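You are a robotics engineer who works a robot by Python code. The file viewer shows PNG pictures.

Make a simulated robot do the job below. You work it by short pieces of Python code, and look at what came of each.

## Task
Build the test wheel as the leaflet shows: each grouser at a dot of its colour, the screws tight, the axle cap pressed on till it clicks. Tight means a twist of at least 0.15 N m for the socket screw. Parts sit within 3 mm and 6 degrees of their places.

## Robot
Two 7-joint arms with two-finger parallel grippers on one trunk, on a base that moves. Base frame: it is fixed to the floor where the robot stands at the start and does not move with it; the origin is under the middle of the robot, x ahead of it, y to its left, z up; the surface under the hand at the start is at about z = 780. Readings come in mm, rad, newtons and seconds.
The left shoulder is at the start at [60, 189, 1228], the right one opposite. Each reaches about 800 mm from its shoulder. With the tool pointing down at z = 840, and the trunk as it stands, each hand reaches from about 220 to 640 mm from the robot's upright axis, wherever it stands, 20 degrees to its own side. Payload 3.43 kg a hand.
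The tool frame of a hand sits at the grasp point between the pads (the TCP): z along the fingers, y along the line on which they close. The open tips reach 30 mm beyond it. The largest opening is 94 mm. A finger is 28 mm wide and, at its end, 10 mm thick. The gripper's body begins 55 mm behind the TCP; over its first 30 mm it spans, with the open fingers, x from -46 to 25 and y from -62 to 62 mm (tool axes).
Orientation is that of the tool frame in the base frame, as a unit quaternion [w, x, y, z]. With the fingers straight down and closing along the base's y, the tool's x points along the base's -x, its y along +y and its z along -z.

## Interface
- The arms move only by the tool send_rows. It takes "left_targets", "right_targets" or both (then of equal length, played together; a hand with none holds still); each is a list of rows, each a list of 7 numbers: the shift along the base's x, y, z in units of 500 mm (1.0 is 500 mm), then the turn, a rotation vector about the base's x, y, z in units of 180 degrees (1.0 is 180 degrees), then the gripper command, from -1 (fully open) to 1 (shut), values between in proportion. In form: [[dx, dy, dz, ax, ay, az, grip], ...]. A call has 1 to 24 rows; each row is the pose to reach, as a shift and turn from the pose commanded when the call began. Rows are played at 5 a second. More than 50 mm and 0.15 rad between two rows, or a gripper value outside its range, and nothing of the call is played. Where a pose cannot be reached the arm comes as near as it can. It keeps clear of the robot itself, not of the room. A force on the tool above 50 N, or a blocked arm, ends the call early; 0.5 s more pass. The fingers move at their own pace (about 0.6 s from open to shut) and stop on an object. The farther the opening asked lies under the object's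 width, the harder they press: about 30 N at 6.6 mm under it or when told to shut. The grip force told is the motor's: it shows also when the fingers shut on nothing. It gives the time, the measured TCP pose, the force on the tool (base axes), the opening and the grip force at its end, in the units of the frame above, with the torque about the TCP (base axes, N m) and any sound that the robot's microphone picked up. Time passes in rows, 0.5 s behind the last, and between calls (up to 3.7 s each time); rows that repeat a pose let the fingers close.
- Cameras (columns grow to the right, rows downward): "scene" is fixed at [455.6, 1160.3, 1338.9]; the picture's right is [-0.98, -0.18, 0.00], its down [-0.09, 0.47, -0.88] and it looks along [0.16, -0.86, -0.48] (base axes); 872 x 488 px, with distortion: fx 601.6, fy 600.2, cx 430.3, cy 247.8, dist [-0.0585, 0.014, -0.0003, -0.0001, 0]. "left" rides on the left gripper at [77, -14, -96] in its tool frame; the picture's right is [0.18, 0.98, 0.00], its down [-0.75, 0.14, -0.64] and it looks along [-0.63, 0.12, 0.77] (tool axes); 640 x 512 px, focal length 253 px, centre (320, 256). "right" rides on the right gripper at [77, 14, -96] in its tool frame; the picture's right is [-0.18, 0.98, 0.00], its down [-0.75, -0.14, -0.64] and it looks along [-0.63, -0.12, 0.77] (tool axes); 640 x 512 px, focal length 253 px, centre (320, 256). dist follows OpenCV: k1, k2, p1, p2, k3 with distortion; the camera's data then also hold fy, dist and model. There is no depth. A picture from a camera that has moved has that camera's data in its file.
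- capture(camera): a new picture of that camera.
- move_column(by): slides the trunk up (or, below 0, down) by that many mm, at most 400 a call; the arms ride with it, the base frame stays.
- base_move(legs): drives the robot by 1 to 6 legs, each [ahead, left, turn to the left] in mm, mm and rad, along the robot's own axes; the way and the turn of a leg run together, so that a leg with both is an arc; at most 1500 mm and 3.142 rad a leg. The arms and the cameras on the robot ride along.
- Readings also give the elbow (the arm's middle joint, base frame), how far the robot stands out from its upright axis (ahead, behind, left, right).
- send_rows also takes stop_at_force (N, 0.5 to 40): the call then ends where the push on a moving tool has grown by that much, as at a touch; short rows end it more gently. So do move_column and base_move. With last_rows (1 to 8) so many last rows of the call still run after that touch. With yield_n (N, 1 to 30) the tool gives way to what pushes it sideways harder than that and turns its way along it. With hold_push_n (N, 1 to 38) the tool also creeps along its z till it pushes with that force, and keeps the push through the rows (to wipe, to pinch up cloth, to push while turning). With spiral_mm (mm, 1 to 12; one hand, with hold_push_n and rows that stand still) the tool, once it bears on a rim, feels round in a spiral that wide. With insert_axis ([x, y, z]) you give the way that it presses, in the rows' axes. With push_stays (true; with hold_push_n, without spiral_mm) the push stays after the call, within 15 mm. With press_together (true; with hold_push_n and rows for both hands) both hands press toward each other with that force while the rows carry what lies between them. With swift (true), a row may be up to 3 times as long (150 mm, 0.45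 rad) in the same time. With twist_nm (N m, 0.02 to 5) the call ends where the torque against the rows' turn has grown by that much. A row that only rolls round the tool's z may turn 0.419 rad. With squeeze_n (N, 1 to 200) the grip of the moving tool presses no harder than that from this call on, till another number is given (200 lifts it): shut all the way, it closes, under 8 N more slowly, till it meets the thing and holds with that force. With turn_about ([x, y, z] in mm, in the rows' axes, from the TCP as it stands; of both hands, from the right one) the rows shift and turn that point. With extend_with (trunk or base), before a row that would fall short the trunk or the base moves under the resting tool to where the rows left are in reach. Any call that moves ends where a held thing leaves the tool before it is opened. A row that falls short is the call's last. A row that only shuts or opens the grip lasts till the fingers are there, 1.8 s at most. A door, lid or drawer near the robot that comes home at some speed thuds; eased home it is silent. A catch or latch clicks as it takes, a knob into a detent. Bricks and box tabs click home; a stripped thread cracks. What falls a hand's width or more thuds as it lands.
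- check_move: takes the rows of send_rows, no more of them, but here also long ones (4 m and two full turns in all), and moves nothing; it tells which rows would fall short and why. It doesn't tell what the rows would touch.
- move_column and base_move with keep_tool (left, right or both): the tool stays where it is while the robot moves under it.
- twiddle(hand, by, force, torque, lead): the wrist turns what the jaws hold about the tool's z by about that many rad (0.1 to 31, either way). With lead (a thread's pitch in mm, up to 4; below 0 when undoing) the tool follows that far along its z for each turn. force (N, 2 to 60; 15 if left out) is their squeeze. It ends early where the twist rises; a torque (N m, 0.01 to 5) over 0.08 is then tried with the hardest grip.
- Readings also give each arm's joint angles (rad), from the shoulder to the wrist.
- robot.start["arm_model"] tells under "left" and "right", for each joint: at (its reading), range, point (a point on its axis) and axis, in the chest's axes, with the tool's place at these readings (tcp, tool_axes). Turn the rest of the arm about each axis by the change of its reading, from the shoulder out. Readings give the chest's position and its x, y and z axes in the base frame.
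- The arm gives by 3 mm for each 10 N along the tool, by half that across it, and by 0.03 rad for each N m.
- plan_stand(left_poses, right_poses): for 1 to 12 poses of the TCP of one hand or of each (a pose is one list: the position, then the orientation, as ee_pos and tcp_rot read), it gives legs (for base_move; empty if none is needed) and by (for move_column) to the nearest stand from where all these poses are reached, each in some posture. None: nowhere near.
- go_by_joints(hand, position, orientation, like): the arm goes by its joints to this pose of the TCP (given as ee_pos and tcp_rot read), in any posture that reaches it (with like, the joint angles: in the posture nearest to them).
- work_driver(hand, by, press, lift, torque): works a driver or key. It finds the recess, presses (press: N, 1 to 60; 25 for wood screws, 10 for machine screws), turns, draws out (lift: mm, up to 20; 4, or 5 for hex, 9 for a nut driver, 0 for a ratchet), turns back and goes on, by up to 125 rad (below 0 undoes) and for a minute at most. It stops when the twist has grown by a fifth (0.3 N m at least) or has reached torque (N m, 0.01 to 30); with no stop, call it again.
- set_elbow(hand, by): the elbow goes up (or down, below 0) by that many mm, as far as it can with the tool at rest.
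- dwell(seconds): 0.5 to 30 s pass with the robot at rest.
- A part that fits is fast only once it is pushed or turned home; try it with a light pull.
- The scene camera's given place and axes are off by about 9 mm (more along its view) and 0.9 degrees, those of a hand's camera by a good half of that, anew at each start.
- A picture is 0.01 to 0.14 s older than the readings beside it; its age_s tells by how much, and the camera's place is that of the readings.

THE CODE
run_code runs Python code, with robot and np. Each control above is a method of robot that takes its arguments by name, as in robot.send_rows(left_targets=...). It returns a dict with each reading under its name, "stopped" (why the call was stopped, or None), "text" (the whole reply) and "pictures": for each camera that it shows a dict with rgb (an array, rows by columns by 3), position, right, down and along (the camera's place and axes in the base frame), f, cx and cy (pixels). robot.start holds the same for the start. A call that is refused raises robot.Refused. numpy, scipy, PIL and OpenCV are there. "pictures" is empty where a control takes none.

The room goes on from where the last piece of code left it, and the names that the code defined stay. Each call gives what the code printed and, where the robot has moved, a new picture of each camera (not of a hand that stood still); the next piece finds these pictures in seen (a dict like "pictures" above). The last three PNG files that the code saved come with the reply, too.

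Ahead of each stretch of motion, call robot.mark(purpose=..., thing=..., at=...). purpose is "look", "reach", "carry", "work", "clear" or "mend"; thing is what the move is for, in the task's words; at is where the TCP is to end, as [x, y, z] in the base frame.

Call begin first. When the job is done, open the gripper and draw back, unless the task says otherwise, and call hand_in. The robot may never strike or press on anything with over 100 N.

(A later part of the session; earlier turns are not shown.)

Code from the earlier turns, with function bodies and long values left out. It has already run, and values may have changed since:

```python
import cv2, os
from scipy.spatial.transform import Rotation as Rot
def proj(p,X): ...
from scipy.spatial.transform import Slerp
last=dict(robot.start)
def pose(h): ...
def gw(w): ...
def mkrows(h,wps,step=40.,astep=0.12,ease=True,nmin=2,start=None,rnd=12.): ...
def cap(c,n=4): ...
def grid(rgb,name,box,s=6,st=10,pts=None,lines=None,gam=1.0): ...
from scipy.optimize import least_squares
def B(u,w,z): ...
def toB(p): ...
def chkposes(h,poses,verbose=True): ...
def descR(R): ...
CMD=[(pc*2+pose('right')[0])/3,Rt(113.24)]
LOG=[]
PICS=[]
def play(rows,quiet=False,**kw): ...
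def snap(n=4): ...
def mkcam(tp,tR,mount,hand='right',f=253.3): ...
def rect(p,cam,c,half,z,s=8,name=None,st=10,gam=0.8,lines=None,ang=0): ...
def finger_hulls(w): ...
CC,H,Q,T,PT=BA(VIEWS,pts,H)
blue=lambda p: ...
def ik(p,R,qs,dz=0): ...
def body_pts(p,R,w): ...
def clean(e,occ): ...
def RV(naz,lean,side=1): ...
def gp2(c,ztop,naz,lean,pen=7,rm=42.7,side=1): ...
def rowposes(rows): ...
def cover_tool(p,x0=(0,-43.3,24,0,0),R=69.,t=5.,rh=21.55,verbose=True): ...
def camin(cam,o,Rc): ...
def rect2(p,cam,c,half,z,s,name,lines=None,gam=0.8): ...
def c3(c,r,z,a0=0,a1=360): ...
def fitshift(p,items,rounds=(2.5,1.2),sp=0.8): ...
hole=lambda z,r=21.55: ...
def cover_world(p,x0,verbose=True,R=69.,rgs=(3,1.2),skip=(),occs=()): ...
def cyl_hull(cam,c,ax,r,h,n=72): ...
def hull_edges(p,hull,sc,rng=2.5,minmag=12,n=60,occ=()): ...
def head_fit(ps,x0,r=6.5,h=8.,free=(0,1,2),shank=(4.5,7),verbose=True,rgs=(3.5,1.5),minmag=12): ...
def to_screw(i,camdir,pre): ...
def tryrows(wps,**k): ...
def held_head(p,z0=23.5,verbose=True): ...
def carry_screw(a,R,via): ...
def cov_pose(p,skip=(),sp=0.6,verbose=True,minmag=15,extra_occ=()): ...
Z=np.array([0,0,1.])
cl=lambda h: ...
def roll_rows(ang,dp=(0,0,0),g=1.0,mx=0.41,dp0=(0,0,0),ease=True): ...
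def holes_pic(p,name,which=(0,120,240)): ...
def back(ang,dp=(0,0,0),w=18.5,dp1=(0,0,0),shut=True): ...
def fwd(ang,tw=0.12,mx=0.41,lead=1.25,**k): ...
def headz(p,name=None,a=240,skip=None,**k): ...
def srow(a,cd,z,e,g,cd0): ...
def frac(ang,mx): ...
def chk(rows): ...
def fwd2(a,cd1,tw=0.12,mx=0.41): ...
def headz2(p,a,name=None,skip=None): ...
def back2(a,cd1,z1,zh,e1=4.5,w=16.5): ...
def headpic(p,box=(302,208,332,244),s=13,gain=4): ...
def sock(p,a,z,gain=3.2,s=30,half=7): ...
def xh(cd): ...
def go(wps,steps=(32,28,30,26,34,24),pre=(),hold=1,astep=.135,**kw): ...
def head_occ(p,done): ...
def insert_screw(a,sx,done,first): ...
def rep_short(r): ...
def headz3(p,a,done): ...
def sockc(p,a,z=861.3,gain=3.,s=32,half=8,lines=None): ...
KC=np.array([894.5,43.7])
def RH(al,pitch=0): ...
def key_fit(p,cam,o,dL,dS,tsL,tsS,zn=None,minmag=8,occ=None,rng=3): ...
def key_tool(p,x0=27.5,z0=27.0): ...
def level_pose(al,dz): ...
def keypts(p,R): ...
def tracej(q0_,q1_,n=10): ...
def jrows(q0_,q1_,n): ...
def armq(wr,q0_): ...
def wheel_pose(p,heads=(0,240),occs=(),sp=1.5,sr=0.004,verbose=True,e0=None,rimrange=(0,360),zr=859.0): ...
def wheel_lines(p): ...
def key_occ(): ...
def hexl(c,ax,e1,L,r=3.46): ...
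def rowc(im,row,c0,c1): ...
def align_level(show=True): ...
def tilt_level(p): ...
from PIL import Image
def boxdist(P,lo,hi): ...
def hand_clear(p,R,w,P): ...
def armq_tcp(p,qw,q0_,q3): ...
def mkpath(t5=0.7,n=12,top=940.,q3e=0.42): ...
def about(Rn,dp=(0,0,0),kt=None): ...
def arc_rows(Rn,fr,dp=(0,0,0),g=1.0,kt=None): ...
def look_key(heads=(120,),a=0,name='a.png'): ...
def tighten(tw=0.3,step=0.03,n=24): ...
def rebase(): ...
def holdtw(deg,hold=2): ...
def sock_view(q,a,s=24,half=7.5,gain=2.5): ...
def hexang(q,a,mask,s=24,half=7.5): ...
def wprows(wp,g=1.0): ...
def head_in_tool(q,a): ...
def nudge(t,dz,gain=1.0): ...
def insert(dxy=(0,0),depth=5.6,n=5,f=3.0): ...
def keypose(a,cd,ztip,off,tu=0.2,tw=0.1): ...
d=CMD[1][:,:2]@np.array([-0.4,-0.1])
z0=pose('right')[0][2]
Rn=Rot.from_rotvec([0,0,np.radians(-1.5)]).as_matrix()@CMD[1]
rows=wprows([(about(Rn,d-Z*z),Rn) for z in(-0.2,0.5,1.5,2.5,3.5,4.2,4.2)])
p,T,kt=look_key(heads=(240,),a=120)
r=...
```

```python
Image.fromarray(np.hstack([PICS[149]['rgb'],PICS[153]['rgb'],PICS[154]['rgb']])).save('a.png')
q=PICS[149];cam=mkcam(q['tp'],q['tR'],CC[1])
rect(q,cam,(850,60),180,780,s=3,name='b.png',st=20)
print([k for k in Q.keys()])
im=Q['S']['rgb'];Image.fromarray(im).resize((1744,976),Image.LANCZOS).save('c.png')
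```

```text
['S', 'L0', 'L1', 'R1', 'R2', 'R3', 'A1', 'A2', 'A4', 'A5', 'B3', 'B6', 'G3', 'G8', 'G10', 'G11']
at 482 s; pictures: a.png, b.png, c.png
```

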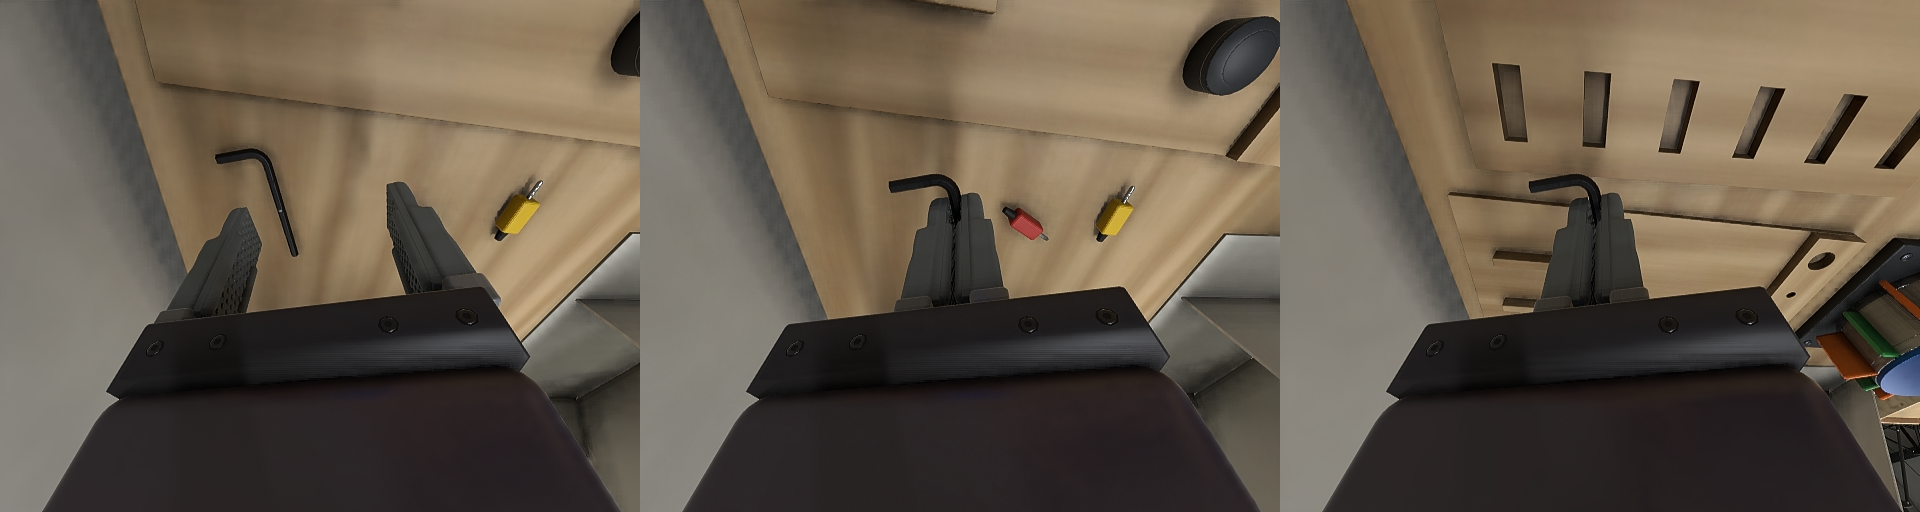

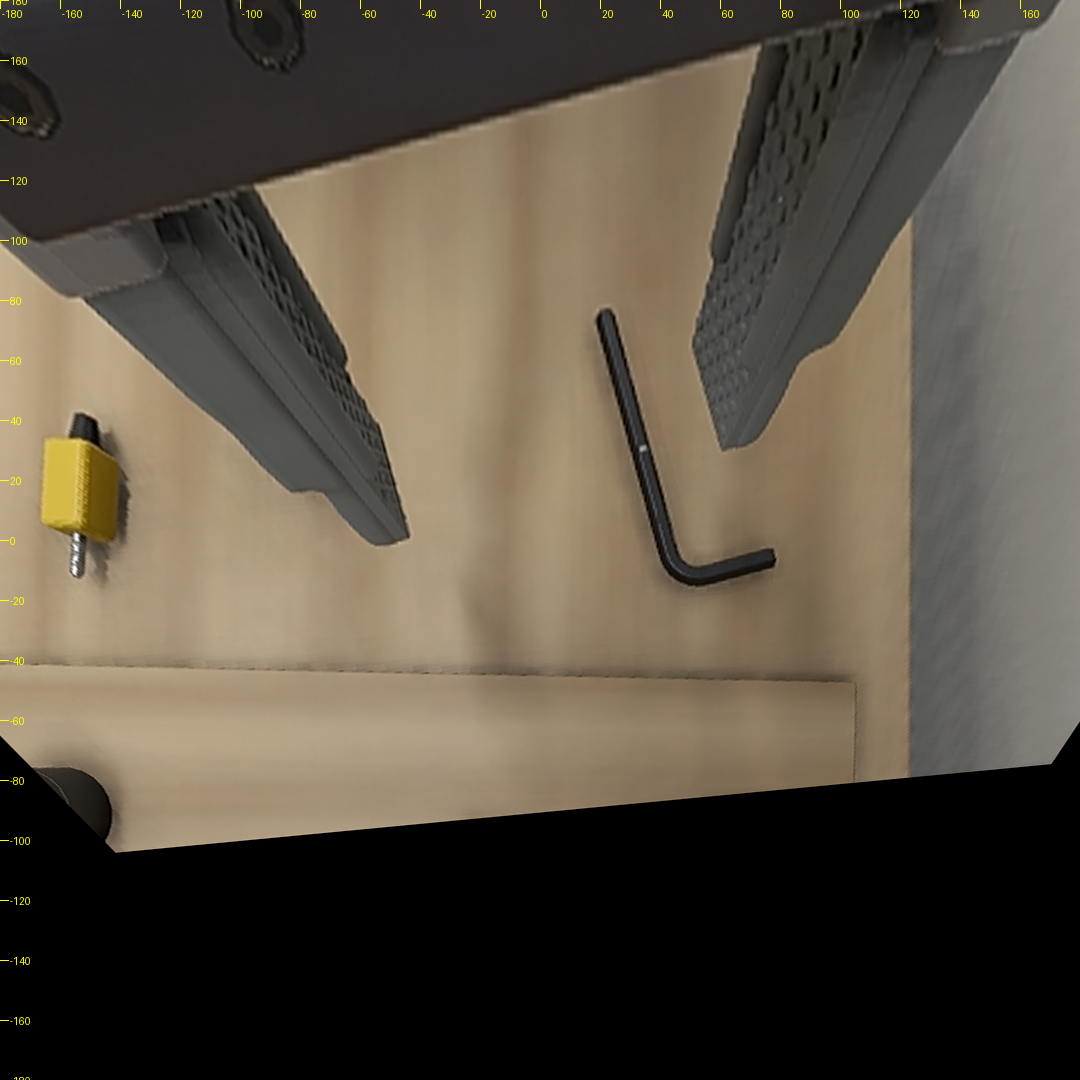

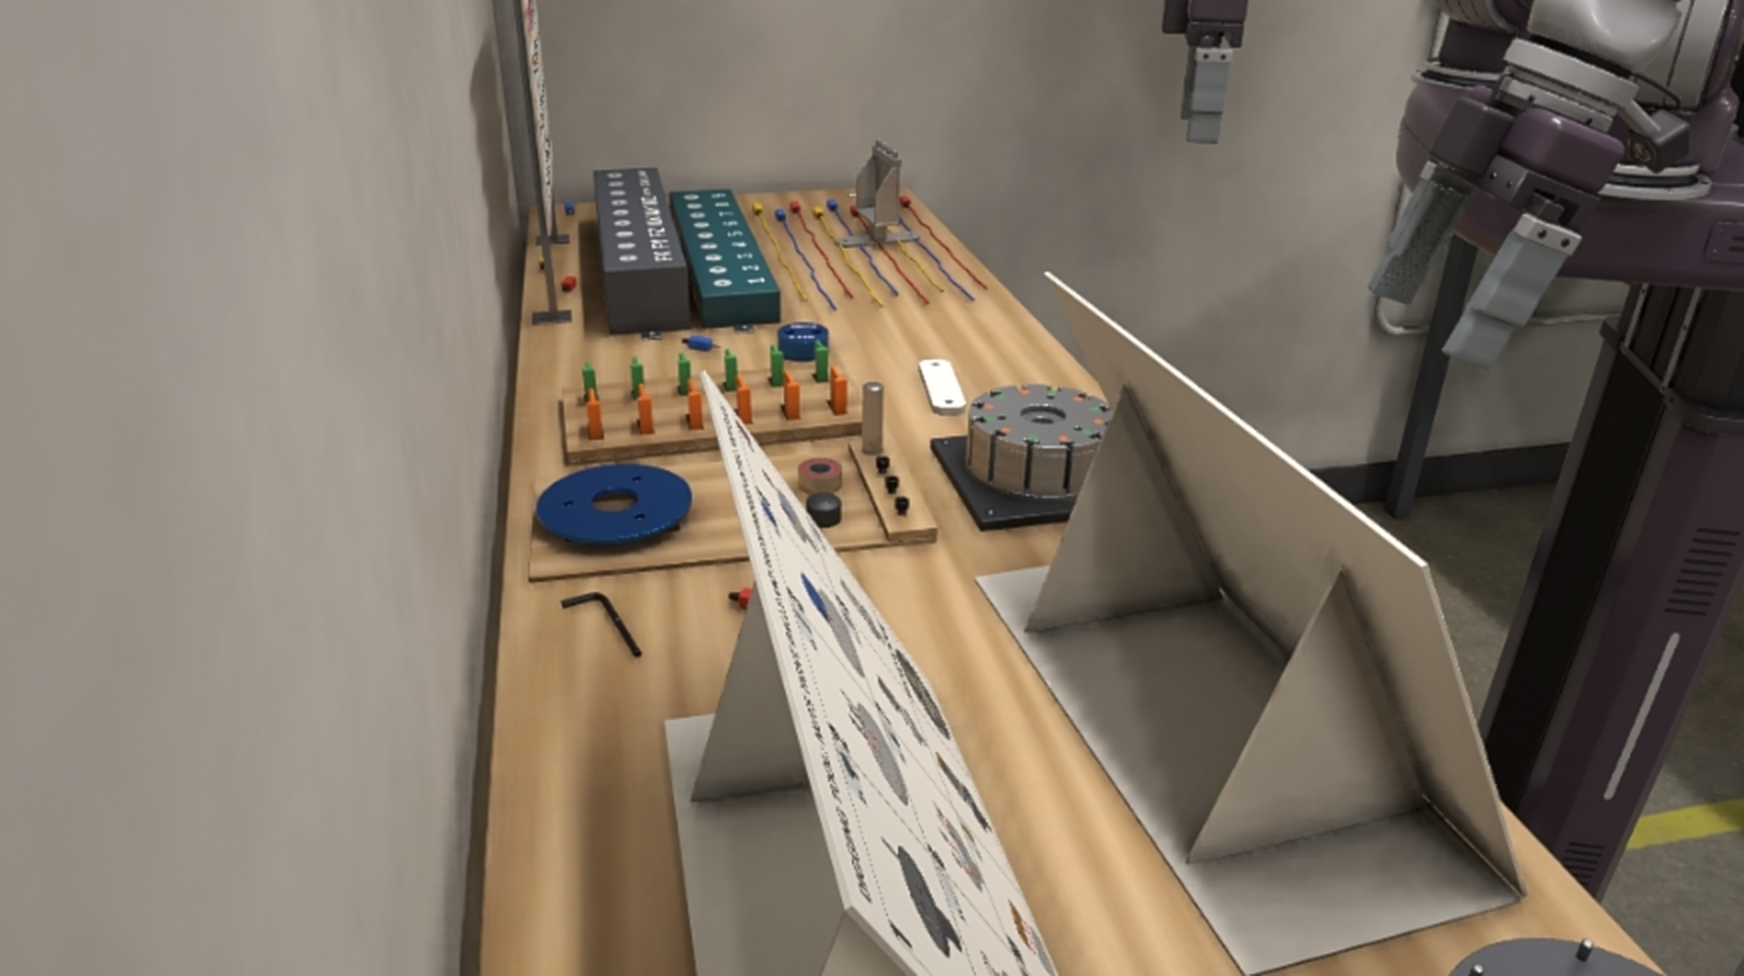

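```python
kS=np.array([4.3,0,48.7]);kC=np.array([4.3,0,16.4]);kL=np.array([4.3-90,0,16.4])
def lay_pose(corner,az,th,zt=780.,extra=0.):
    "flat key: bend at corner, long arm toward az; raised by th about the line through its two ends"
    x_=-xh(az);z_=xh(az-90);R0_=np.c_[x_,np.cross(z_,x_),z_];p0=B(corner[0],corner[1],zt+3.2)-R0_@kC
    S_=p0+R0_@kS;h=R0_@(kL-kS);h/=np.linalg.norm(h)
    Rr=Rot.from_rotvec(h*np.radians(th)).as_matrix()
    if (Rr@(R0_@(kC-kS)))[2]<0: Rr=Rr.T
    if extra:
        ny=(Rr@R0_)[:,1];Re=Rot.from_rotvec(ny*np.radians(extra)).as_matrix()
        if (Re@Rr@R0_@(kL-kS))[2]<0: Re=Re.T
        Rr=Re@Rr
    return S_+Rr@(p0-S_),Rr@R0_
qn=np.array(last['right_joint angles'])
print(KC)
for corner,az in(((894.5,43.6),105.2),((880,42),108),((872,42),112)):
  for th in(45,50,55,60):
    for ex in(0,8):
        p_,R_=lay_pose(corner,az,th,extra=ex);P_=body_pts(p_,R_,12)
        res=[ik(p_,R_,np.array([0.7,1.3,0.5,0.8,0.3,-0.3,-0.5]),dz) for dz in(0,-40,-80)]
        i=4+P_[4:,2].argmin()
        print(corner,az,th,ex,'tcp',toB(p_).round(),'fing',P_[:4,2].min().round(1),'body',P_[i].round(),'err',[round(e,1) for _,e in res],res[1][0].round(2))
```

```text
[894.5  43.7]
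(894.5, 43.6) 105.2 45 0 tcp [888.  51. 815.] fing 780.0 body [796.  62. 796.] err [np.float64(6.1), np.float64(0.0), np.float64(0.0)] [ 0.86  1.7   0.26  0.13 -0.99  0.5  -0.57]
(894.5, 43.6) 105.2 45 8 tcp [890.  45. 816.] fing 782.2 body [797.  48. 804.] err [np.float64(0.0), np.float64(0.0), np.float64(0.0)] [ 0.92  1.53  0.48  0.12 -0.82  0.32 -0.75]
(894.5, 43.6) 105.2 50 0 tcp [891.  53. 817.] fing 781.7 body [797.  63. 805.] err [np.float64(12.9), np.float64(0.2), np.float64(0.0)] [ 0.86  1.89 -0.15  0.32 -0.81  0.58 -0.77]
(894.5, 43.6) 105.2 50 8 tcp [893.  46. 819.] fing 784.1 body [798.  49. 813.] err [np.float64(3.4), np.float64(0.0), np.float64(0.0)] [ 0.92  1.6   0.27  0.25 -0.62  0.4  -0.96]
(894.5, 43.6) 105.2 55 0 tcp [893.  54. 820.] fing 783.4 body [799.  64. 814.] err [np.float64(21.2), np.float64(9.4), np.float64(0.2)] [ 0.87  1.9  -0.21  0.34 -0.69  0.63 -0.91]
(894.5, 43.6) 105.2 55 8 tcp [896.  48. 822.] fing 786.0 body [801.  51. 822.] err [np.float64(12.7), np.float64(1.0), np.float64(0.0)] [ 0.93  1.87 -0.2   0.34 -0.43  0.56 -1.18]
(894.5, 43.6) 105.2 60 0 tcp [896.  56. 822.] fing 785.1 body [801.  66. 822.] err [np.float64(30.6), np.float64(19.7), np.float64(11.1)] [ 0.88  1.88 -0.22  0.34 -0.61  0.68 -1.02]
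(894.5, 43.6) 105.2 60 8 tcp [898.  50. 824.] fing 787.8 body [804.  53. 831.] err [np.float64(23.1), np.float64(12.4), np.float64(4.2)] [ 0.93  1.86 -0.21  0.34 -0.37  0.63 -1.25]
(880, 42) 108 45 0 tcp [873.  49. 815.] fing 780.0 body [781.  55. 796.] err [np.float64(0.0), np.float64(0.5), np.float64(0.0)] [ 0.86  1.68 -0.18  0.9   1.48 -0.38 -3.  ]
(880, 42) 108 45 8 tcp [876.  43. 816.] fing 782.2 body [782.  41. 804.] err [np.float64(0.0), np.float64(0.0), np.float64(0.0)] [ 0.92  1.49  0.11  0.83  1.21 -0.21 -2.78]
(880, 42) 108 50 0 tcp [876.  51. 817.] fing 781.7 body [782.  56. 805.] err [np.float64(0.2), np.float64(0.0), np.float64(0.0)] [ 0.86  1.57  0.37  0.19 -0.89  0.5  -0.71]
(880, 42) 108 50 8 tcp [878.  45. 819.] fing 784.1 body [784.  43. 813.] err [np.float64(0.0), np.float64(0.0), np.float64(0.0)] [ 0.92  1.44  0.46  0.3  -0.71  0.31 -0.9 ]
(880, 42) 108 55 0 tcp [878.  53. 820.] fing 783.4 body [784.  58. 814.] err [np.float64(8.5), np.float64(0.0), np.float64(0.0)] [ 0.86  1.71  0.09  0.26 -0.7   0.6  -0.92]
(880, 42) 108 55 8 tcp [881.  47. 822.] fing 786.0 body [786.  44. 822.] err [np.float64(0.8), np.float64(0.0), np.float64(0.0)] [ 0.92  1.54  0.28  0.31 -0.48  0.44 -1.14]
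(880, 42) 108 60 0 tcp [881.  55. 822.] fing 785.1 body [786.  60. 822.] err [np.float64(18.2), np.float64(7.3), np.float64(0.1)] [ 0.86  1.88 -0.21  0.34 -0.58  0.69 -1.07]
(880, 42) 108 60 8 tcp [884.  49. 824.] fing 787.8 body [789.  47. 831.] err [np.float64(11.5), np.float64(0.9), np.float64(0.0)] [ 0.92  1.85 -0.2   0.34 -0.33  0.65 -1.31]
(872, 42) 112 45 0 tcp [865.  48. 815.] fing 780.0 body [772.  48. 796.] err [np.float64(0.0), np.float64(0.0), np.float64(0.0)] [ 0.87  1.48  0.17  0.78  1.32 -0.34 -2.89]
(872, 42) 112 45 8 tcp [868.  43. 816.] fing 782.2 body [774.  34. 804.] err [np.float64(0.0), np.float64(0.0), np.float64(0.0)] [ 0.93  1.43  0.19  0.85  0.85 -0.19 -2.47]
(872, 42) 112 50 0 tcp [867.  50. 817.] fing 781.7 body [773.  49. 805.] err [np.float64(0.0), np.float64(0.0), np.float64(0.0)] [ 0.87  1.45  0.54  0.2  -0.94  0.41 -0.69]
(872, 42) 112 50 8 tcp [870.  45. 819.] fing 784.1 body [776.  36. 813.] err [np.float64(0.0), np.float64(0.0), np.float64(0.0)] [ 0.93  1.36  0.54  0.36 -0.71  0.23 -0.94]
(872, 42) 112 55 0 tcp [869.  52. 820.] fing 783.4 body [775.  51. 814.] err [np.float64(0.1), np.float64(0.0), np.float64(0.0)] [ 0.86  1.53  0.34  0.27 -0.74  0.5  -0.91]
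(872, 42) 112 55 8 tcp [873.  47. 822.] fing 786.0 body [778.  38. 822.] err [np.float64(0.0), np.float64(0.0), np.float64(0.0)] [ 0.93  1.44  0.37  0.39 -0.46  0.35 -1.2 ]
(872, 42) 112 60 0 tcp [872.  55. 822.] fing 785.1 body [777.  53. 822.] err [np.float64(9.4), np.float64(0.0), np.float64(0.0)] [ 0.86  1.75  0.    0.29 -0.57  0.66 -1.13]
(872, 42) 112 60 8 tcp [875.  49. 824.] fing 787.8 body [781.  40. 831.] err [np.float64(4.3), np.float64(0.0), np.float64(0.0)] [ 0.92  1.6   0.18  0.3  -0.31  0.55 -1.38]
at 482 s; pictures: none, as the robot has not moved
```

```python
Rb_=Rot.from_rotvec([0,0,np.radians(4.2)]).as_matrix()@CMD[1];pb_=about(Rb_)
def carry_rows(corner,az,th,ex,step=36,astep=.135,up=9):
    pl,Rl=lay_pose(corner,az,th,extra=ex)
    S_=Slerp([0,1],Rot.from_matrix([Rb_,Rl]));Rs=S_([0,.08,.35,.68,.95,1]).as_matrix()
    W_=[(pb_+Z*8,Rb_,1.0),(pb_+Z*20+B(8,-2,0),Rs[1],1.0),(B(575,-45,925),Rs[2],1.0),(B(730,-10,895),Rs[3],1.0),(pl+B(-22,-6,30),Rs[4],1.0),(pl+Z*up,Rl,1.0)]
    pre=wprows([(pb_,Rb_),(pb_+Z*3,Rb_),(pb_+Z*8,Rb_)])
    r2=mkrows('right',W_[1:],start=(pb_+Z*8,Rb_),step=step,astep=astep)
    ps=[(pb_+Z*8+np.array(r_[:3])*500,Rot.from_rotvec(np.array(r_[3:6])*np.pi).as_matrix()@Rb_) for r_ in r2]
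    return pre+wprows(ps),pl,Rl
for corner,az,th,ex in(((886,44),106,54,3),((880,44),107,54,3),((874,43),109,54,3),((880,44),107,52,5)):
    rows,pl,Rl=carry_rows(corner,az,th,ex)
    print(corner,len(rows),toB(pl).round(),robot.check_move(right_targets=rows)['text'].split('\n')[0][:400])
    print('   ',chkposes('right',[(CMD[0]+Z*20,CMD[1]),(B(575,-45,925),Slerp([0,1],Rot.from_matrix([Rb_,Rl]))([.35]).as_matrix()[0]),(pl+Z*10,Rl),(pl-Z*3,Rl)])[:400])
```

```text
(886, 44) 20 [885.  52. 820.] right hand would fall short: row 20 (row 20: the arm is stretched; short by 10.0 mm and 0.035 rad; the last pose is in reach with the trunk moved by -50.0 mm; with extend_with the robot looks for a place from which the rows are in reach)
    right hand would fall short: row 3, 4 (row 3: the arm is stretched; short by 9.0 mm and 0.035 rad; the last pose is in reach with the trunk moved by -50.0 mm; with extend_with the robot looks for a place from which the rows are in reach)
(880, 44) 20 [879.  52. 820.] every row is in reach
    right hand would fall short: row 4 (row 4: the arm is stretched; short by 14.0 mm and 0.0 rad; the last pose is in reach with the trunk moved by -50.0 mm; with extend_with the robot looks for a place from which the rows are in reach)
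(874, 43) 20 [872.  51. 820.] every row is in reach
    every row is in reach
(880, 44) 20 [878.  50. 819.] every row is in reach
    every row is in reach
at 482 s; pictures: scene
```

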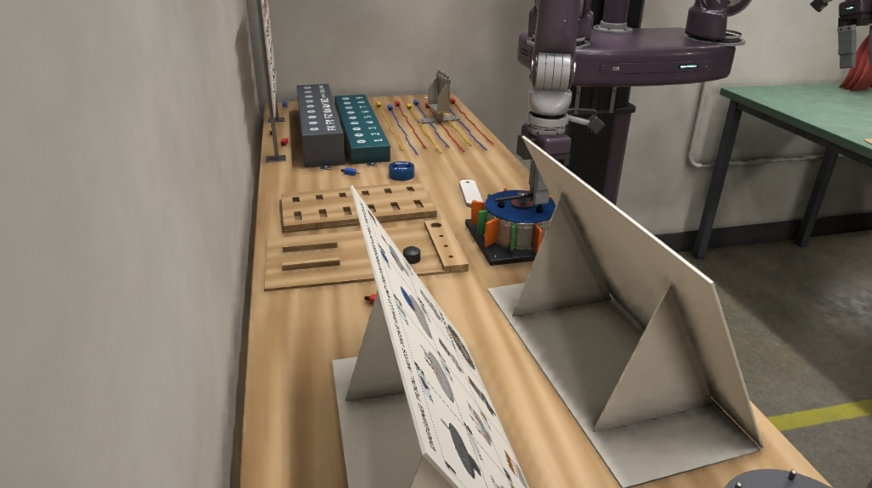

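```python
rows,pl,Rl=carry_rows((876,44),108,52,5)
S=Q['S']
def sray(u,v):
    xy=cv2.undistortPoints(np.array([[[u,v]]],np.float64),np.array([[601.6,0,430.3],[0,600.2,247.8],[0,0,1]]),np.array([-0.0585,0.014,-0.0003,-0.0001,0]))[0,0]
    return np.array(S['position']),xy[0]*np.array(S['right'])+xy[1]*np.array(S['down'])+np.array(S['along'])
def s_onz(u,v,z): o,d=sray(u,v);return toB(o+d*(z-o[2])/d[2])
def s_onw(u,v,w): o,d=map(toB,sray(u,v));return o+d*(w-o[1])/d[1]
print('far base corner',s_onz(333,360,781),'top',s_onw(352,186,s_onz(333,360,781)[1]),'near base',s_onz(488,288,781),'top',s_onw(523,136,s_onz(488,288,781)[1]),'key',s_onz(299,298,783))
kp=np.array([kS,kC,kL,(kC+kL)/2])
for a,Ra,w_ in rowposes(rows):
    Kp=toB((a+kp@Ra.T).T).T;P_=body_pts(a,Ra,6)
    print(toB(a).round(),descR(Ra).round(),'key minz',Kp[:,2].min().round(),'Ltip',Kp[2].round(),'body minz',P_[4:,2].min().round(),'maxw',P_[:,1].max().round(),'at u',P_[P_[:,1].argmax(),0].round())
```

```text
far base corner [856.92 214.11 781.  ] top [ 815.42  214.11 1042.87] near base [587.1   82.33 781.  ] top [ 547.77   82.33 1044.01] key [897.59  49.15 783.  ]
[460. -38. 906.] [189.   0.  -0.] key minz 857.0 Ltip [544. -24. 890.] body minz 960.0 maxw 31.0 at u 494.0
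[460. -38. 909.] [189.   0.  -0.] key minz 860.0 Ltip [544. -24. 893.] body minz 963.0 maxw 31.0 at u 494.0
[460. -38. 914.] [189.   0.  -0.] key minz 865.0 Ltip [544. -24. 898.] body minz 968.0 maxw 31.0 at u 494.0
[462. -38. 918.] [192.   1.  -1.] key minz 869.0 Ltip [546. -20. 903.] body minz 971.0 maxw 34.0 at u 492.0
[470. -40. 926.] [199.   3.  -2.] key minz 877.0 Ltip [552. -13. 913.] body minz 976.0 maxw 39.0 at u 486.0
[496. -41. 925.] [206.   6.  -4.] key minz 877.0 Ltip [574.  -5. 915.] body minz 972.0 maxw 43.0 at u 498.0
[522. -42. 925.] [213.   9.  -5.] key minz 877.0 Ltip [596.   3. 916.] body minz 967.0 maxw 45.0 at u 509.0
[548. -44. 925.] [220.  12.  -6.] key minz 877.0 Ltip [616.  10. 917.] body minz 963.0 maxw 45.0 at u 519.0
[574. -45. 925.] [228.  15.  -6.] key minz 878.0 Ltip [635.  16. 918.] body minz 959.0 maxw 43.0 at u 530.0
[604. -38. 919.] [235.  18.  -6.] key minz 873.0 Ltip [658.  30. 912.] body minz 949.0 maxw 47.0 at u 546.0
[635. -32. 913.] [242.  21.  -6.] key minz 868.0 Ltip [680.  43. 905.] body minz 940.0 maxw 50.0 at u 562.0
[665. -25. 907.] [250.  24.  -5.] key minz 863.0 Ltip [702.  54. 898.] body minz 930.0 maxw 51.0 at u 559.0
[696. -18. 902.] [257.  27.  -4.] key minz 858.0 Ltip [723.  65. 891.] body minz 921.0 maxw 50.0 at u 574.0
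[727. -11. 896.] [264.  30.  -2.] key minz 853.0 Ltip [744.  74. 882.] body minz 912.0 maxw 47.0 at u 591.0
[757.   2. 885.] [271.  32.  -1.] key minz 844.0 Ltip [764.  87. 869.] body minz 898.0 maxw 50.0 at u 744.0
[786.  15. 874.] [278.  34.   2.] key minz 834.0 Ltip [784. 100. 855.] body minz 882.0 maxw 68.0 at u 799.0
[816.  28. 863.] [285.  36.   4.] key minz 824.0 Ltip [804. 111. 841.] body minz 866.0 maxw 85.0 at u 819.0
[845.  41. 852.] [292.  38.   7.] key minz 815.0 Ltip [824. 121. 826.] body minz 851.0 maxw 100.0 at u 838.0
[867.  48. 836.] [297.  39.   9.] key minz 799.0 Ltip [839. 125. 807.] body minz 831.0 maxw 108.0 at u 852.0
[874.  50. 828.] [299.  39.   9.] key minz 792.0 Ltip [844. 126. 799.] body minz 823.0 maxw 110.0 at u 857.0
at 482 s; pictures: none, as the robot has not moved
```

```python
def carry_rows(corner,az,th,ex,step=36,astep=.135,up=9):
    pl,Rl=lay_pose(corner,az,th,extra=ex)
    S_=Slerp([0,1],Rot.from_matrix([Rb_,Rl]));Rs=S_([0,.08,.35,.68,.95,1]).as_matrix()
    W_=[(pb_+Z*24+B(10,-3,0),Rs[1],1.0),(B(575,-56,932),Rs[2],1.0),(B(730,-20,898),Rs[3],1.0),(pl+B(-22,-6,30),Rs[4],1.0),(pl+Z*up,Rl,1.0)]
    pre=wprows([(pb_,Rb_),(pb_+Z*3,Rb_),(pb_+Z*8,Rb_)])
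    r2=mkrows('right',W_,start=(pb_+Z*8,Rb_),step=step,astep=astep)
    ps=[(pb_+Z*8+np.array(r_[:3])*500,Rot.from_rotvec(np.array(r_[3:6])*np.pi).as_matrix()@Rb_) for r_ in r2]
    return pre+wprows(ps),pl,Rl
rows,pl,Rl=carry_rows((876,44),108,52,5,up=10);rows+=[rows[-1]];print(len(rows));chk(rows)
robot.mark(purpose='carry',thing='hex key back to its place',at=pl.tolist())
r=play(rows)
p=snap(4);Image.fromarray(p['rgb']).resize((1280,1024),Image.LANCZOS).save('a.png')
```

```text
21
t 486.9 cmd [874.19  49.73 829.45] [298.54  38.8    9.39] | read [873.26  49.55 830.2 ] [298.2   38.65   9.23] | cam [873.26  49.55 830.2 ] [298.2   38.65   9.23]
   F [ 0.08  0.18 -0.9 ] T [-0.   -0.03  0.02] w 5.5 gf 30.0 q [0.892, 1.772, -0.192, 0.712, -0.963, 0.33, -0.611] chest z 1208.4 stopped None
at 487 s; pictures: scene, right, a.png
```

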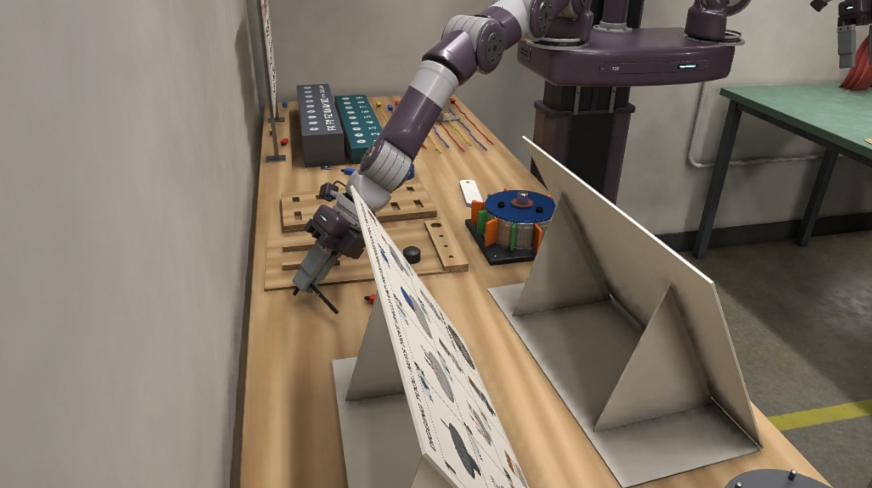

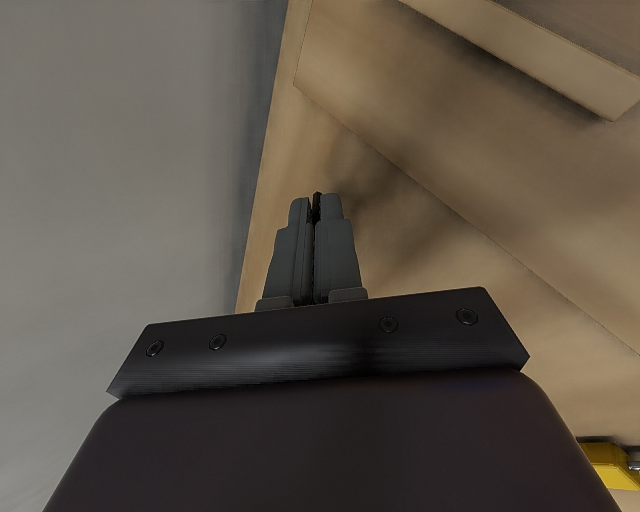

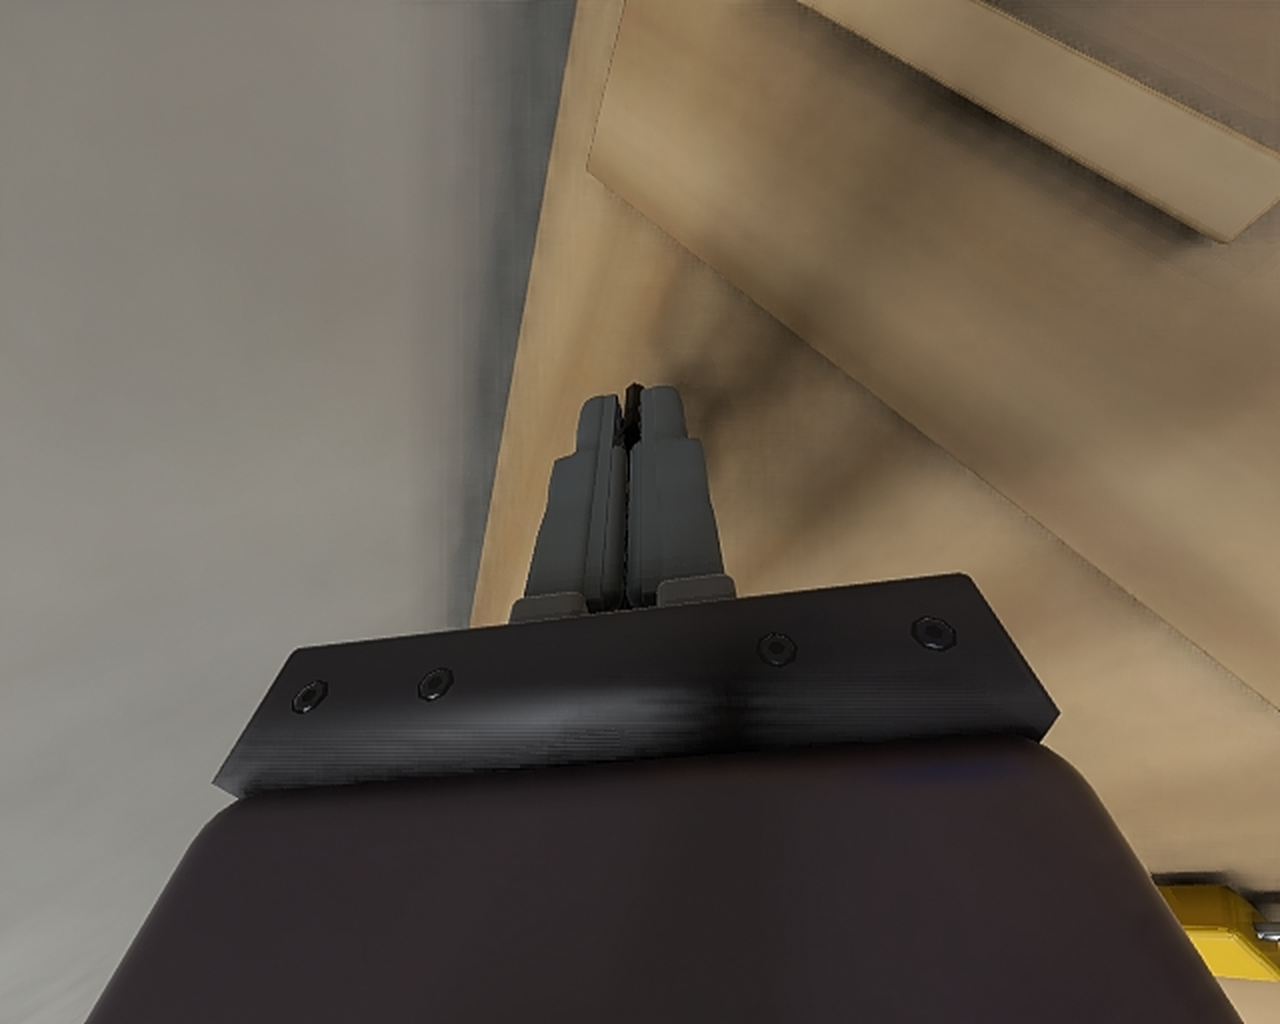

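```python
zs=[3,6,8,9.5,11,12.5,14,14]
rows=[[0,0,-z/500,0,0,0,1.0] for z in zs];print(robot.check_move(right_targets=rows)['text'][:200])
z0=pose('right')[0][2]
r=play(rows,stop_at_force=2.5);print('sank',z0-pose('right')[0][2])
pr,Rr=pose('right');print(toB((pr+kp@Rr.T).T).T.round(1),body_pts(pr,Rr,6)[:4].round(1))
s=cap('scene',3);grid(s['rgb'],'a.png',(260,250,400,340),s=8,gam=0.8)
```

```text
every row is in reach
t 489.0 cmd [874.19  49.73 815.45] [298.54  38.8    9.39] | read [874.54  48.99 817.6 ] [298.2   38.65   9.23] | cam [874.54  48.99 817.6 ] [298.2   38.65   9.23]
   F [-1.11  0.7   2.  ] T [ 0.01 -0.03  0.02] w 5.5 gf 30.0 q [0.894, 1.857, -0.211, 0.599, -0.86, 0.356, -0.723] chest z 1208.4 stopped stopped in row 8 (right hand): the force on the tool changed by as much as was asked; the commanded pose now lies on the row's line, as far along as the tool got
  >> stopped in row 8 (right hand): the force on the tool changed by as much as was asked; the commanded pose now lies on the row's line, as far along as the tool got
sank 12.600000000000023
[[906.9  53.1 781.2]
 [886.8  47.9 805.9]
 [845.1 125.7 788.2]
 [865.9  86.8 797. ]] [[895.   72.1 799.9]
 [878.6  59.7 783.9]
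 [907.9  47.9 805.4]
 [891.6  35.5 789.4]]
at 489 s; pictures: scene, right, a.png
```

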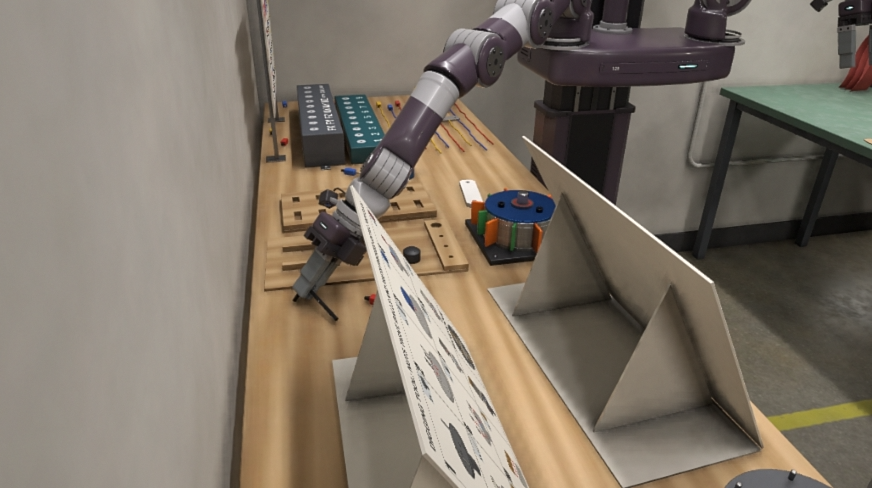

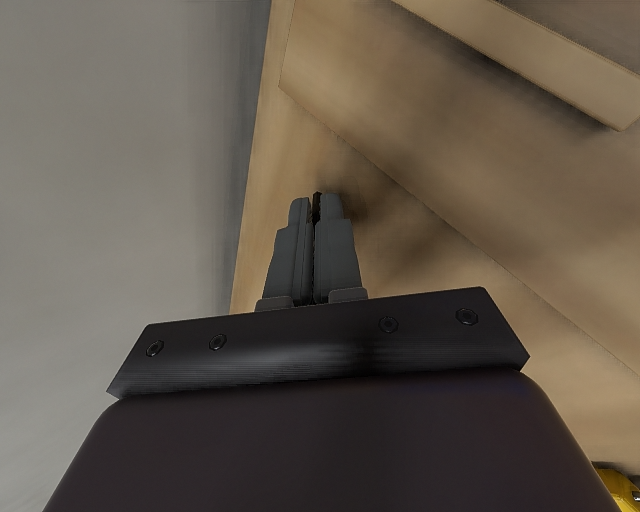

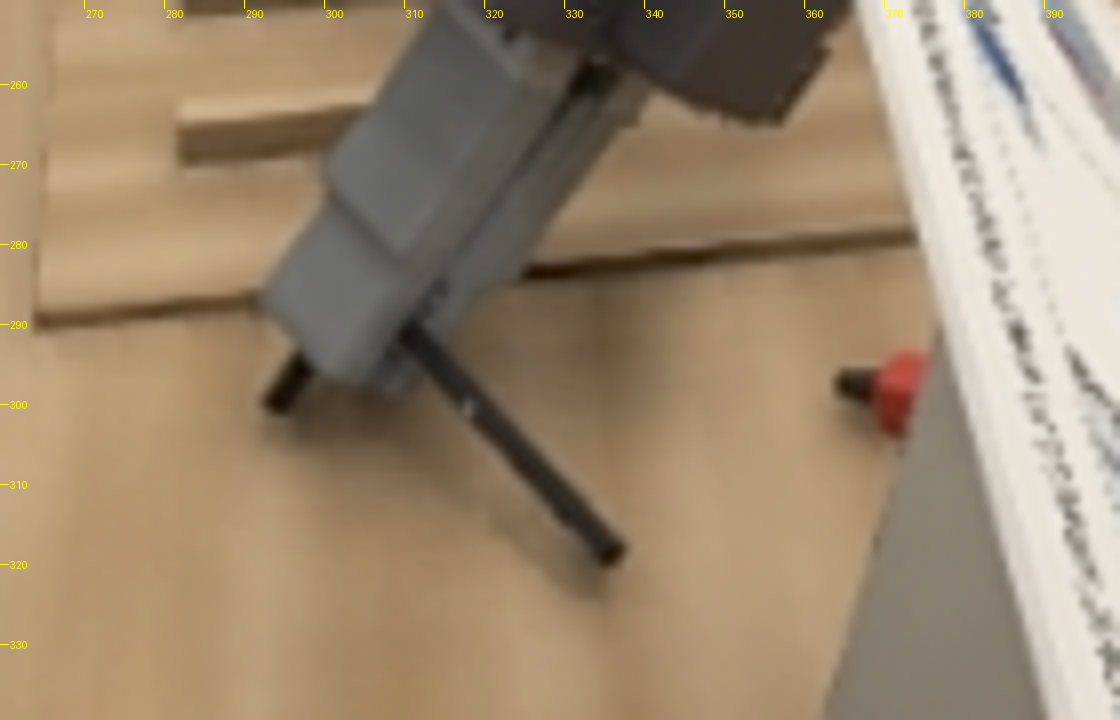

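```python
CMD[0][2]=817.0
bk=xh(212)
pts_=[(0,0.3,9),(0,1.2,13),(0,1.2,13),(3,1.2,13),(7,1.2,13),(11,1.2,13),(15,1.3,13),(19,2,13),(25,6,14),(31,14,16)]
rows=[[*((bk*d+Z*z)/500),0,0,0,gw(w)] for d,z,w in pts_];chk(rows)
robot.mark(purpose='clear',thing='hex key',at=(CMD[0]+bk*31+Z*14).tolist())
r=play(rows)
s=cap('scene',3);p=snap(3)
grid(np.hstack([s['rgb'][250:340,260:400],Q['S']['rgb'][250:340,260:400]]),'a.png',(0,0,280,90),s=6,gam=0.8)
```

```text
t 491.7 cmd [847.9   33.31 831.  ] [298.54  38.8    9.39] | read [847.64  33.59 832.  ] [298.3   38.71   9.34] | cam [847.64  33.59 832.  ] [298.3   38.71   9.34]
   F [ 0.11  0.5  -0.6 ] T [-0.03 -0.02 -0.01] w 16.7 gf 0.1 q [0.887, 1.499, 0.096, 0.885, -1.559, 0.272, 0.014] chest z 1208.4 stopped None
at 492 s; pictures: scene, right, a.png
```

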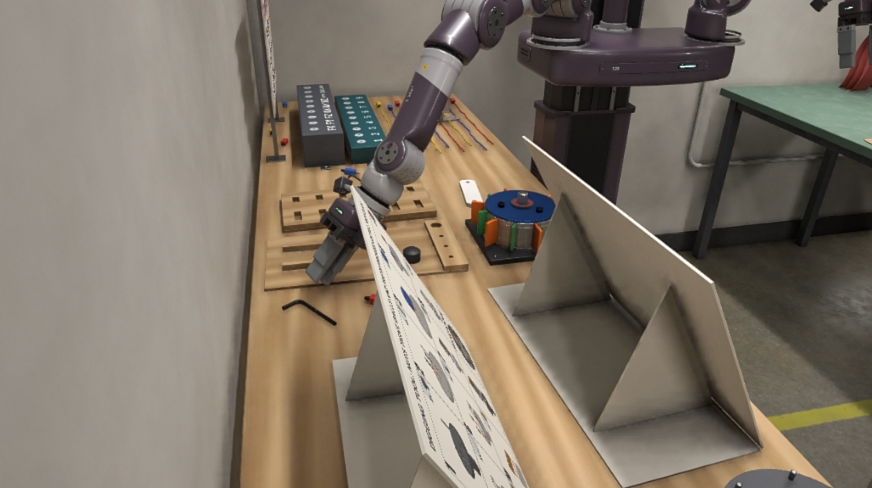

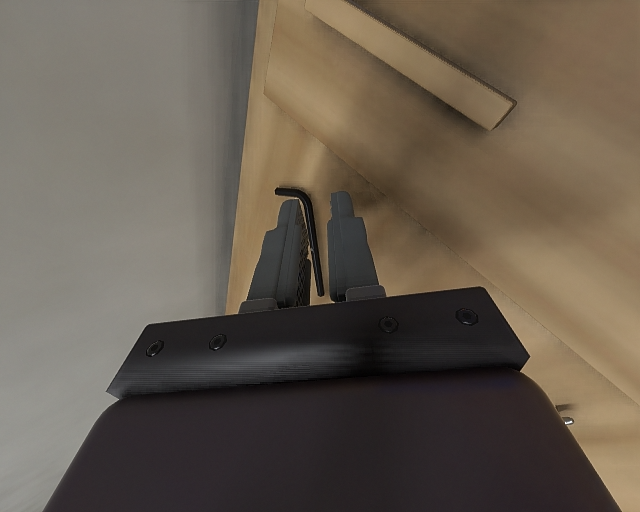

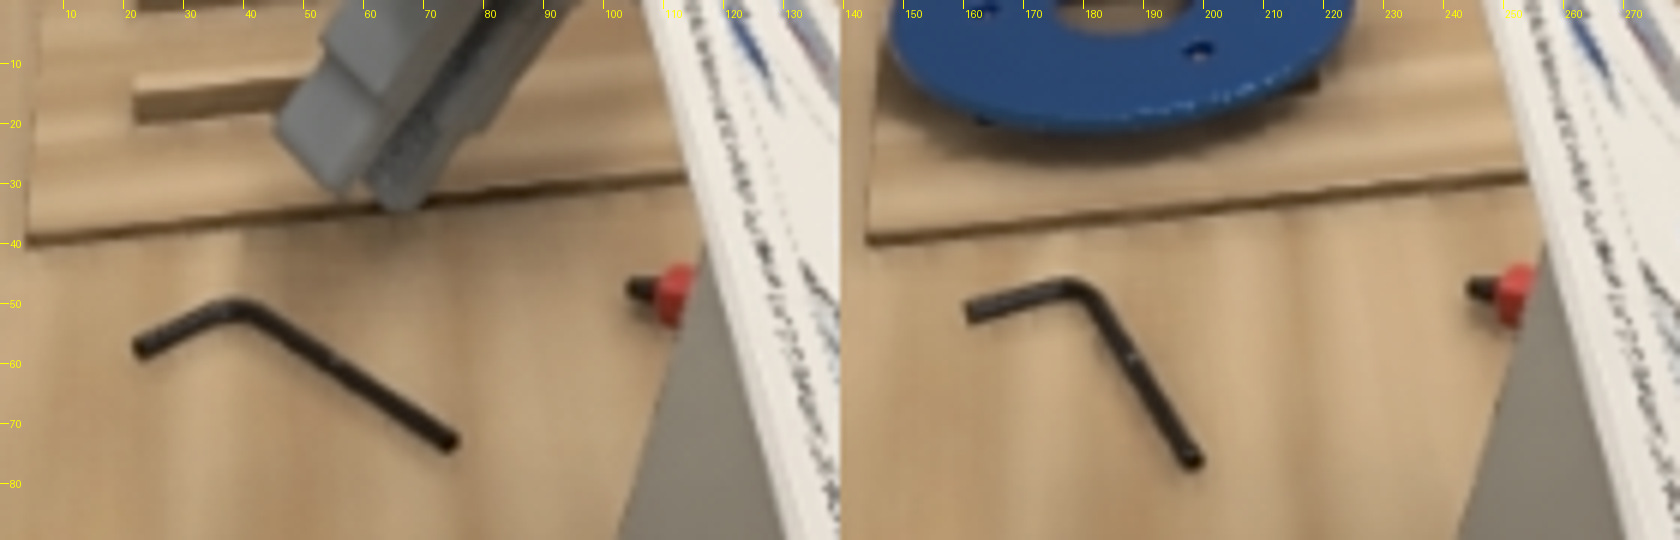

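```python
def key_scene(rgb,guess):
    v=rgb.astype(float).mean(2);ys,xs=np.mgrid[290:332,275:342];w=np.clip(75-v[290:332,275:342],0,None);m=w>10
    P_=np.array([s_onz(x,y,783)[:2] for x,y in zip(xs[m],ys[m])]);w=w[m]
    def f(x):
        L_=np.array([np.cos(x[2]),np.sin(x[2])]);S_=np.array([L_[1],-L_[0]]);d=P_-x[:2];l=d@L_;s_=d@S_
        return np.sqrt(w/w.mean())*np.minimum(np.hypot(l-np.clip(l,0,88),s_),np.hypot(s_-np.clip(s_,0,31),l))
    x=least_squares(f,guess,loss='soft_l1',f_scale=3).x;return x[:2].round(1),np.degrees(x[2]).round(1),np.average(P_,0,w).round(1)
print('start',key_scene(Q['S']['rgb'],[897,49,np.radians(105)]))
print('now',key_scene(s['rgb'],[897,55,np.radians(125)]))
cam=mkcam(p['tp'],p['tR'],CC[1]);rect(p,cam,(880,85),70,782.5,s=6,name='a.png',st=10,lines=[[(925.7-880,52.1-85),(894.5-880,43.6-85),(870.9-880,130.4-85)]])
```

```text
start (array([896.,  47.]), np.float64(105.4), array([891.7,  81. ]))
now (array([897.2,  55.8]), np.float64(123.6), array([881.2,  87.7]))
at 492 s; pictures: a.png
```

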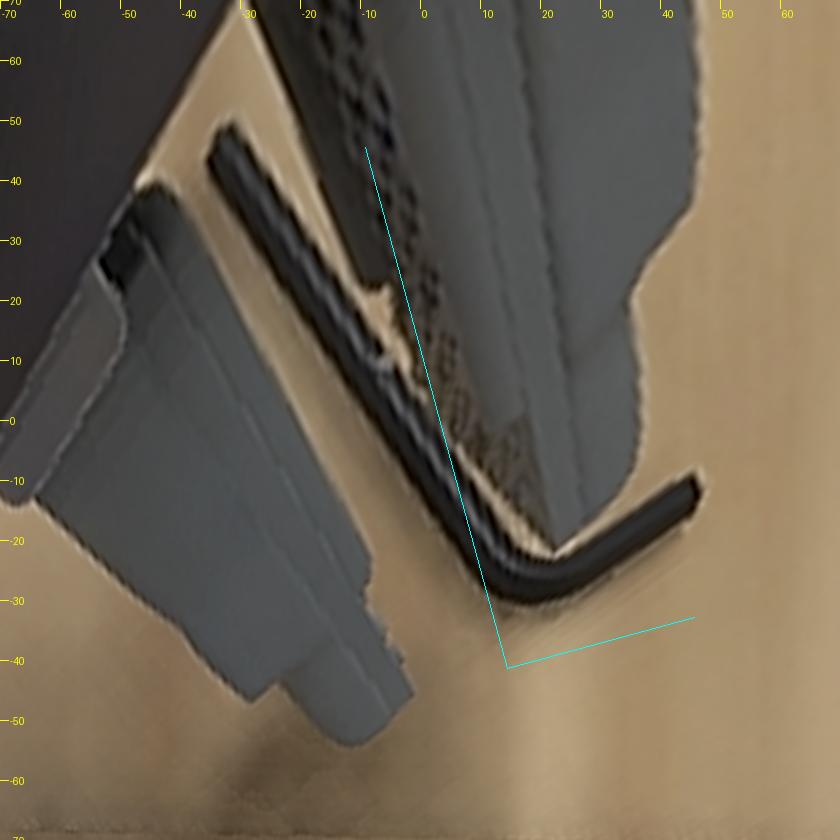

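```python
cands=[]
for i,q in enumerate(PICS):
    cam=q.get('cam') or mkcam(q['tp'],q['tR'],CC[1])
    c=B(693,-36,796);uv=proj(cam,c)[0];d=(c-cam['position'])@cam['along']
    if d>0 and 25<uv[0]<615 and 25<uv[1]<400 and all(cv2.pointPolygonTest(o,tuple(map(float,uv)),True)<-16*253/d for o in finger_hulls(q['w'])):
        cands.append((np.linalg.norm(c-cam['position']),i,uv.round(),toB(cam['position']).round()))
cands.sort(key=lambda t:t[0])
for c in cands[:24]: print(round(c[0]),c[1:],'cam' in PICS[c[1]])
tiles=[]
for c in cands[:12]:
    q=PICS[c[1]];u,v=c[2];h=int(253*34/c[0]*1.1)
    im=Image.fromarray(q['rgb']).crop((u-h,v-h,u+h,v+h)).resize((360,360),Image.BICUBIC);tiles.append((255*(np.asarray(im)/255.)**0.6).astype(np.uint8))
Image.fromarray(np.vstack([np.hstack(tiles[i:i+4]) for i in(0,4,8)])).save('a.png')
grid(PICS[174]['rgb'],'b.png',(510,205,640,375),s=6,gam=0.8)
```

```text
140 (105, array([239.,  83.]), array([674., -70., 931.])) True
152 (127, array([207., 143.]), array([ 681., -104.,  932.])) True
153 (104, array([249.,  76.]), array([675., -68., 944.])) True
163 (126, array([210., 140.]), array([ 679., -107.,  942.])) True
206 (6, array([325., 265.]), array([ 672., -173.,  948.])) True
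225 (153, array([602.,  49.]), array([840., -25., 966.])) False
261 (30, array([505., 251.]), array([492., -68., 960.])) True
280 (67, array([147., 277.]), array([468., -59., 961.])) True
281 (145, array([105., 205.]), array([ 519., -149.,  985.])) True
281 (143, array([105., 206.]), array([ 518., -148.,  986.])) True
282 (141, array([106., 204.]), array([ 519., -149.,  987.])) True
282 (139, array([106., 203.]), array([ 519., -149.,  987.])) True
282 (137, array([106., 205.]), array([ 518., -148.,  987.])) True
283 (135, array([106., 204.]), array([ 519., -149.,  988.])) True
283 (133, array([108., 204.]), array([ 518., -149.,  988.])) True
285 (131, array([111., 202.]), array([ 518., -149.,  991.])) True
286 (130, array([112., 201.]), array([ 518., -149.,  992.])) True
291 (129, array([117., 196.]), array([ 519., -149., 1000.])) True
294 (128, array([118., 193.]), array([ 517., -147., 1004.])) True
297 (57, array([597.,  96.]), array([ 492.,  -74., 1011.])) True
297 (28, array([473., 222.]), array([ 495.,  -65., 1015.])) True
297 (29, array([474., 220.]), array([ 492.,  -67., 1013.])) True
300 (56, array([590.,  97.]), array([ 492.,  -73., 1015.])) True
315 (66, array([173., 241.]), array([ 468.,  -59., 1015.])) True
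at 492 s; pictures: a.png, b.png
```

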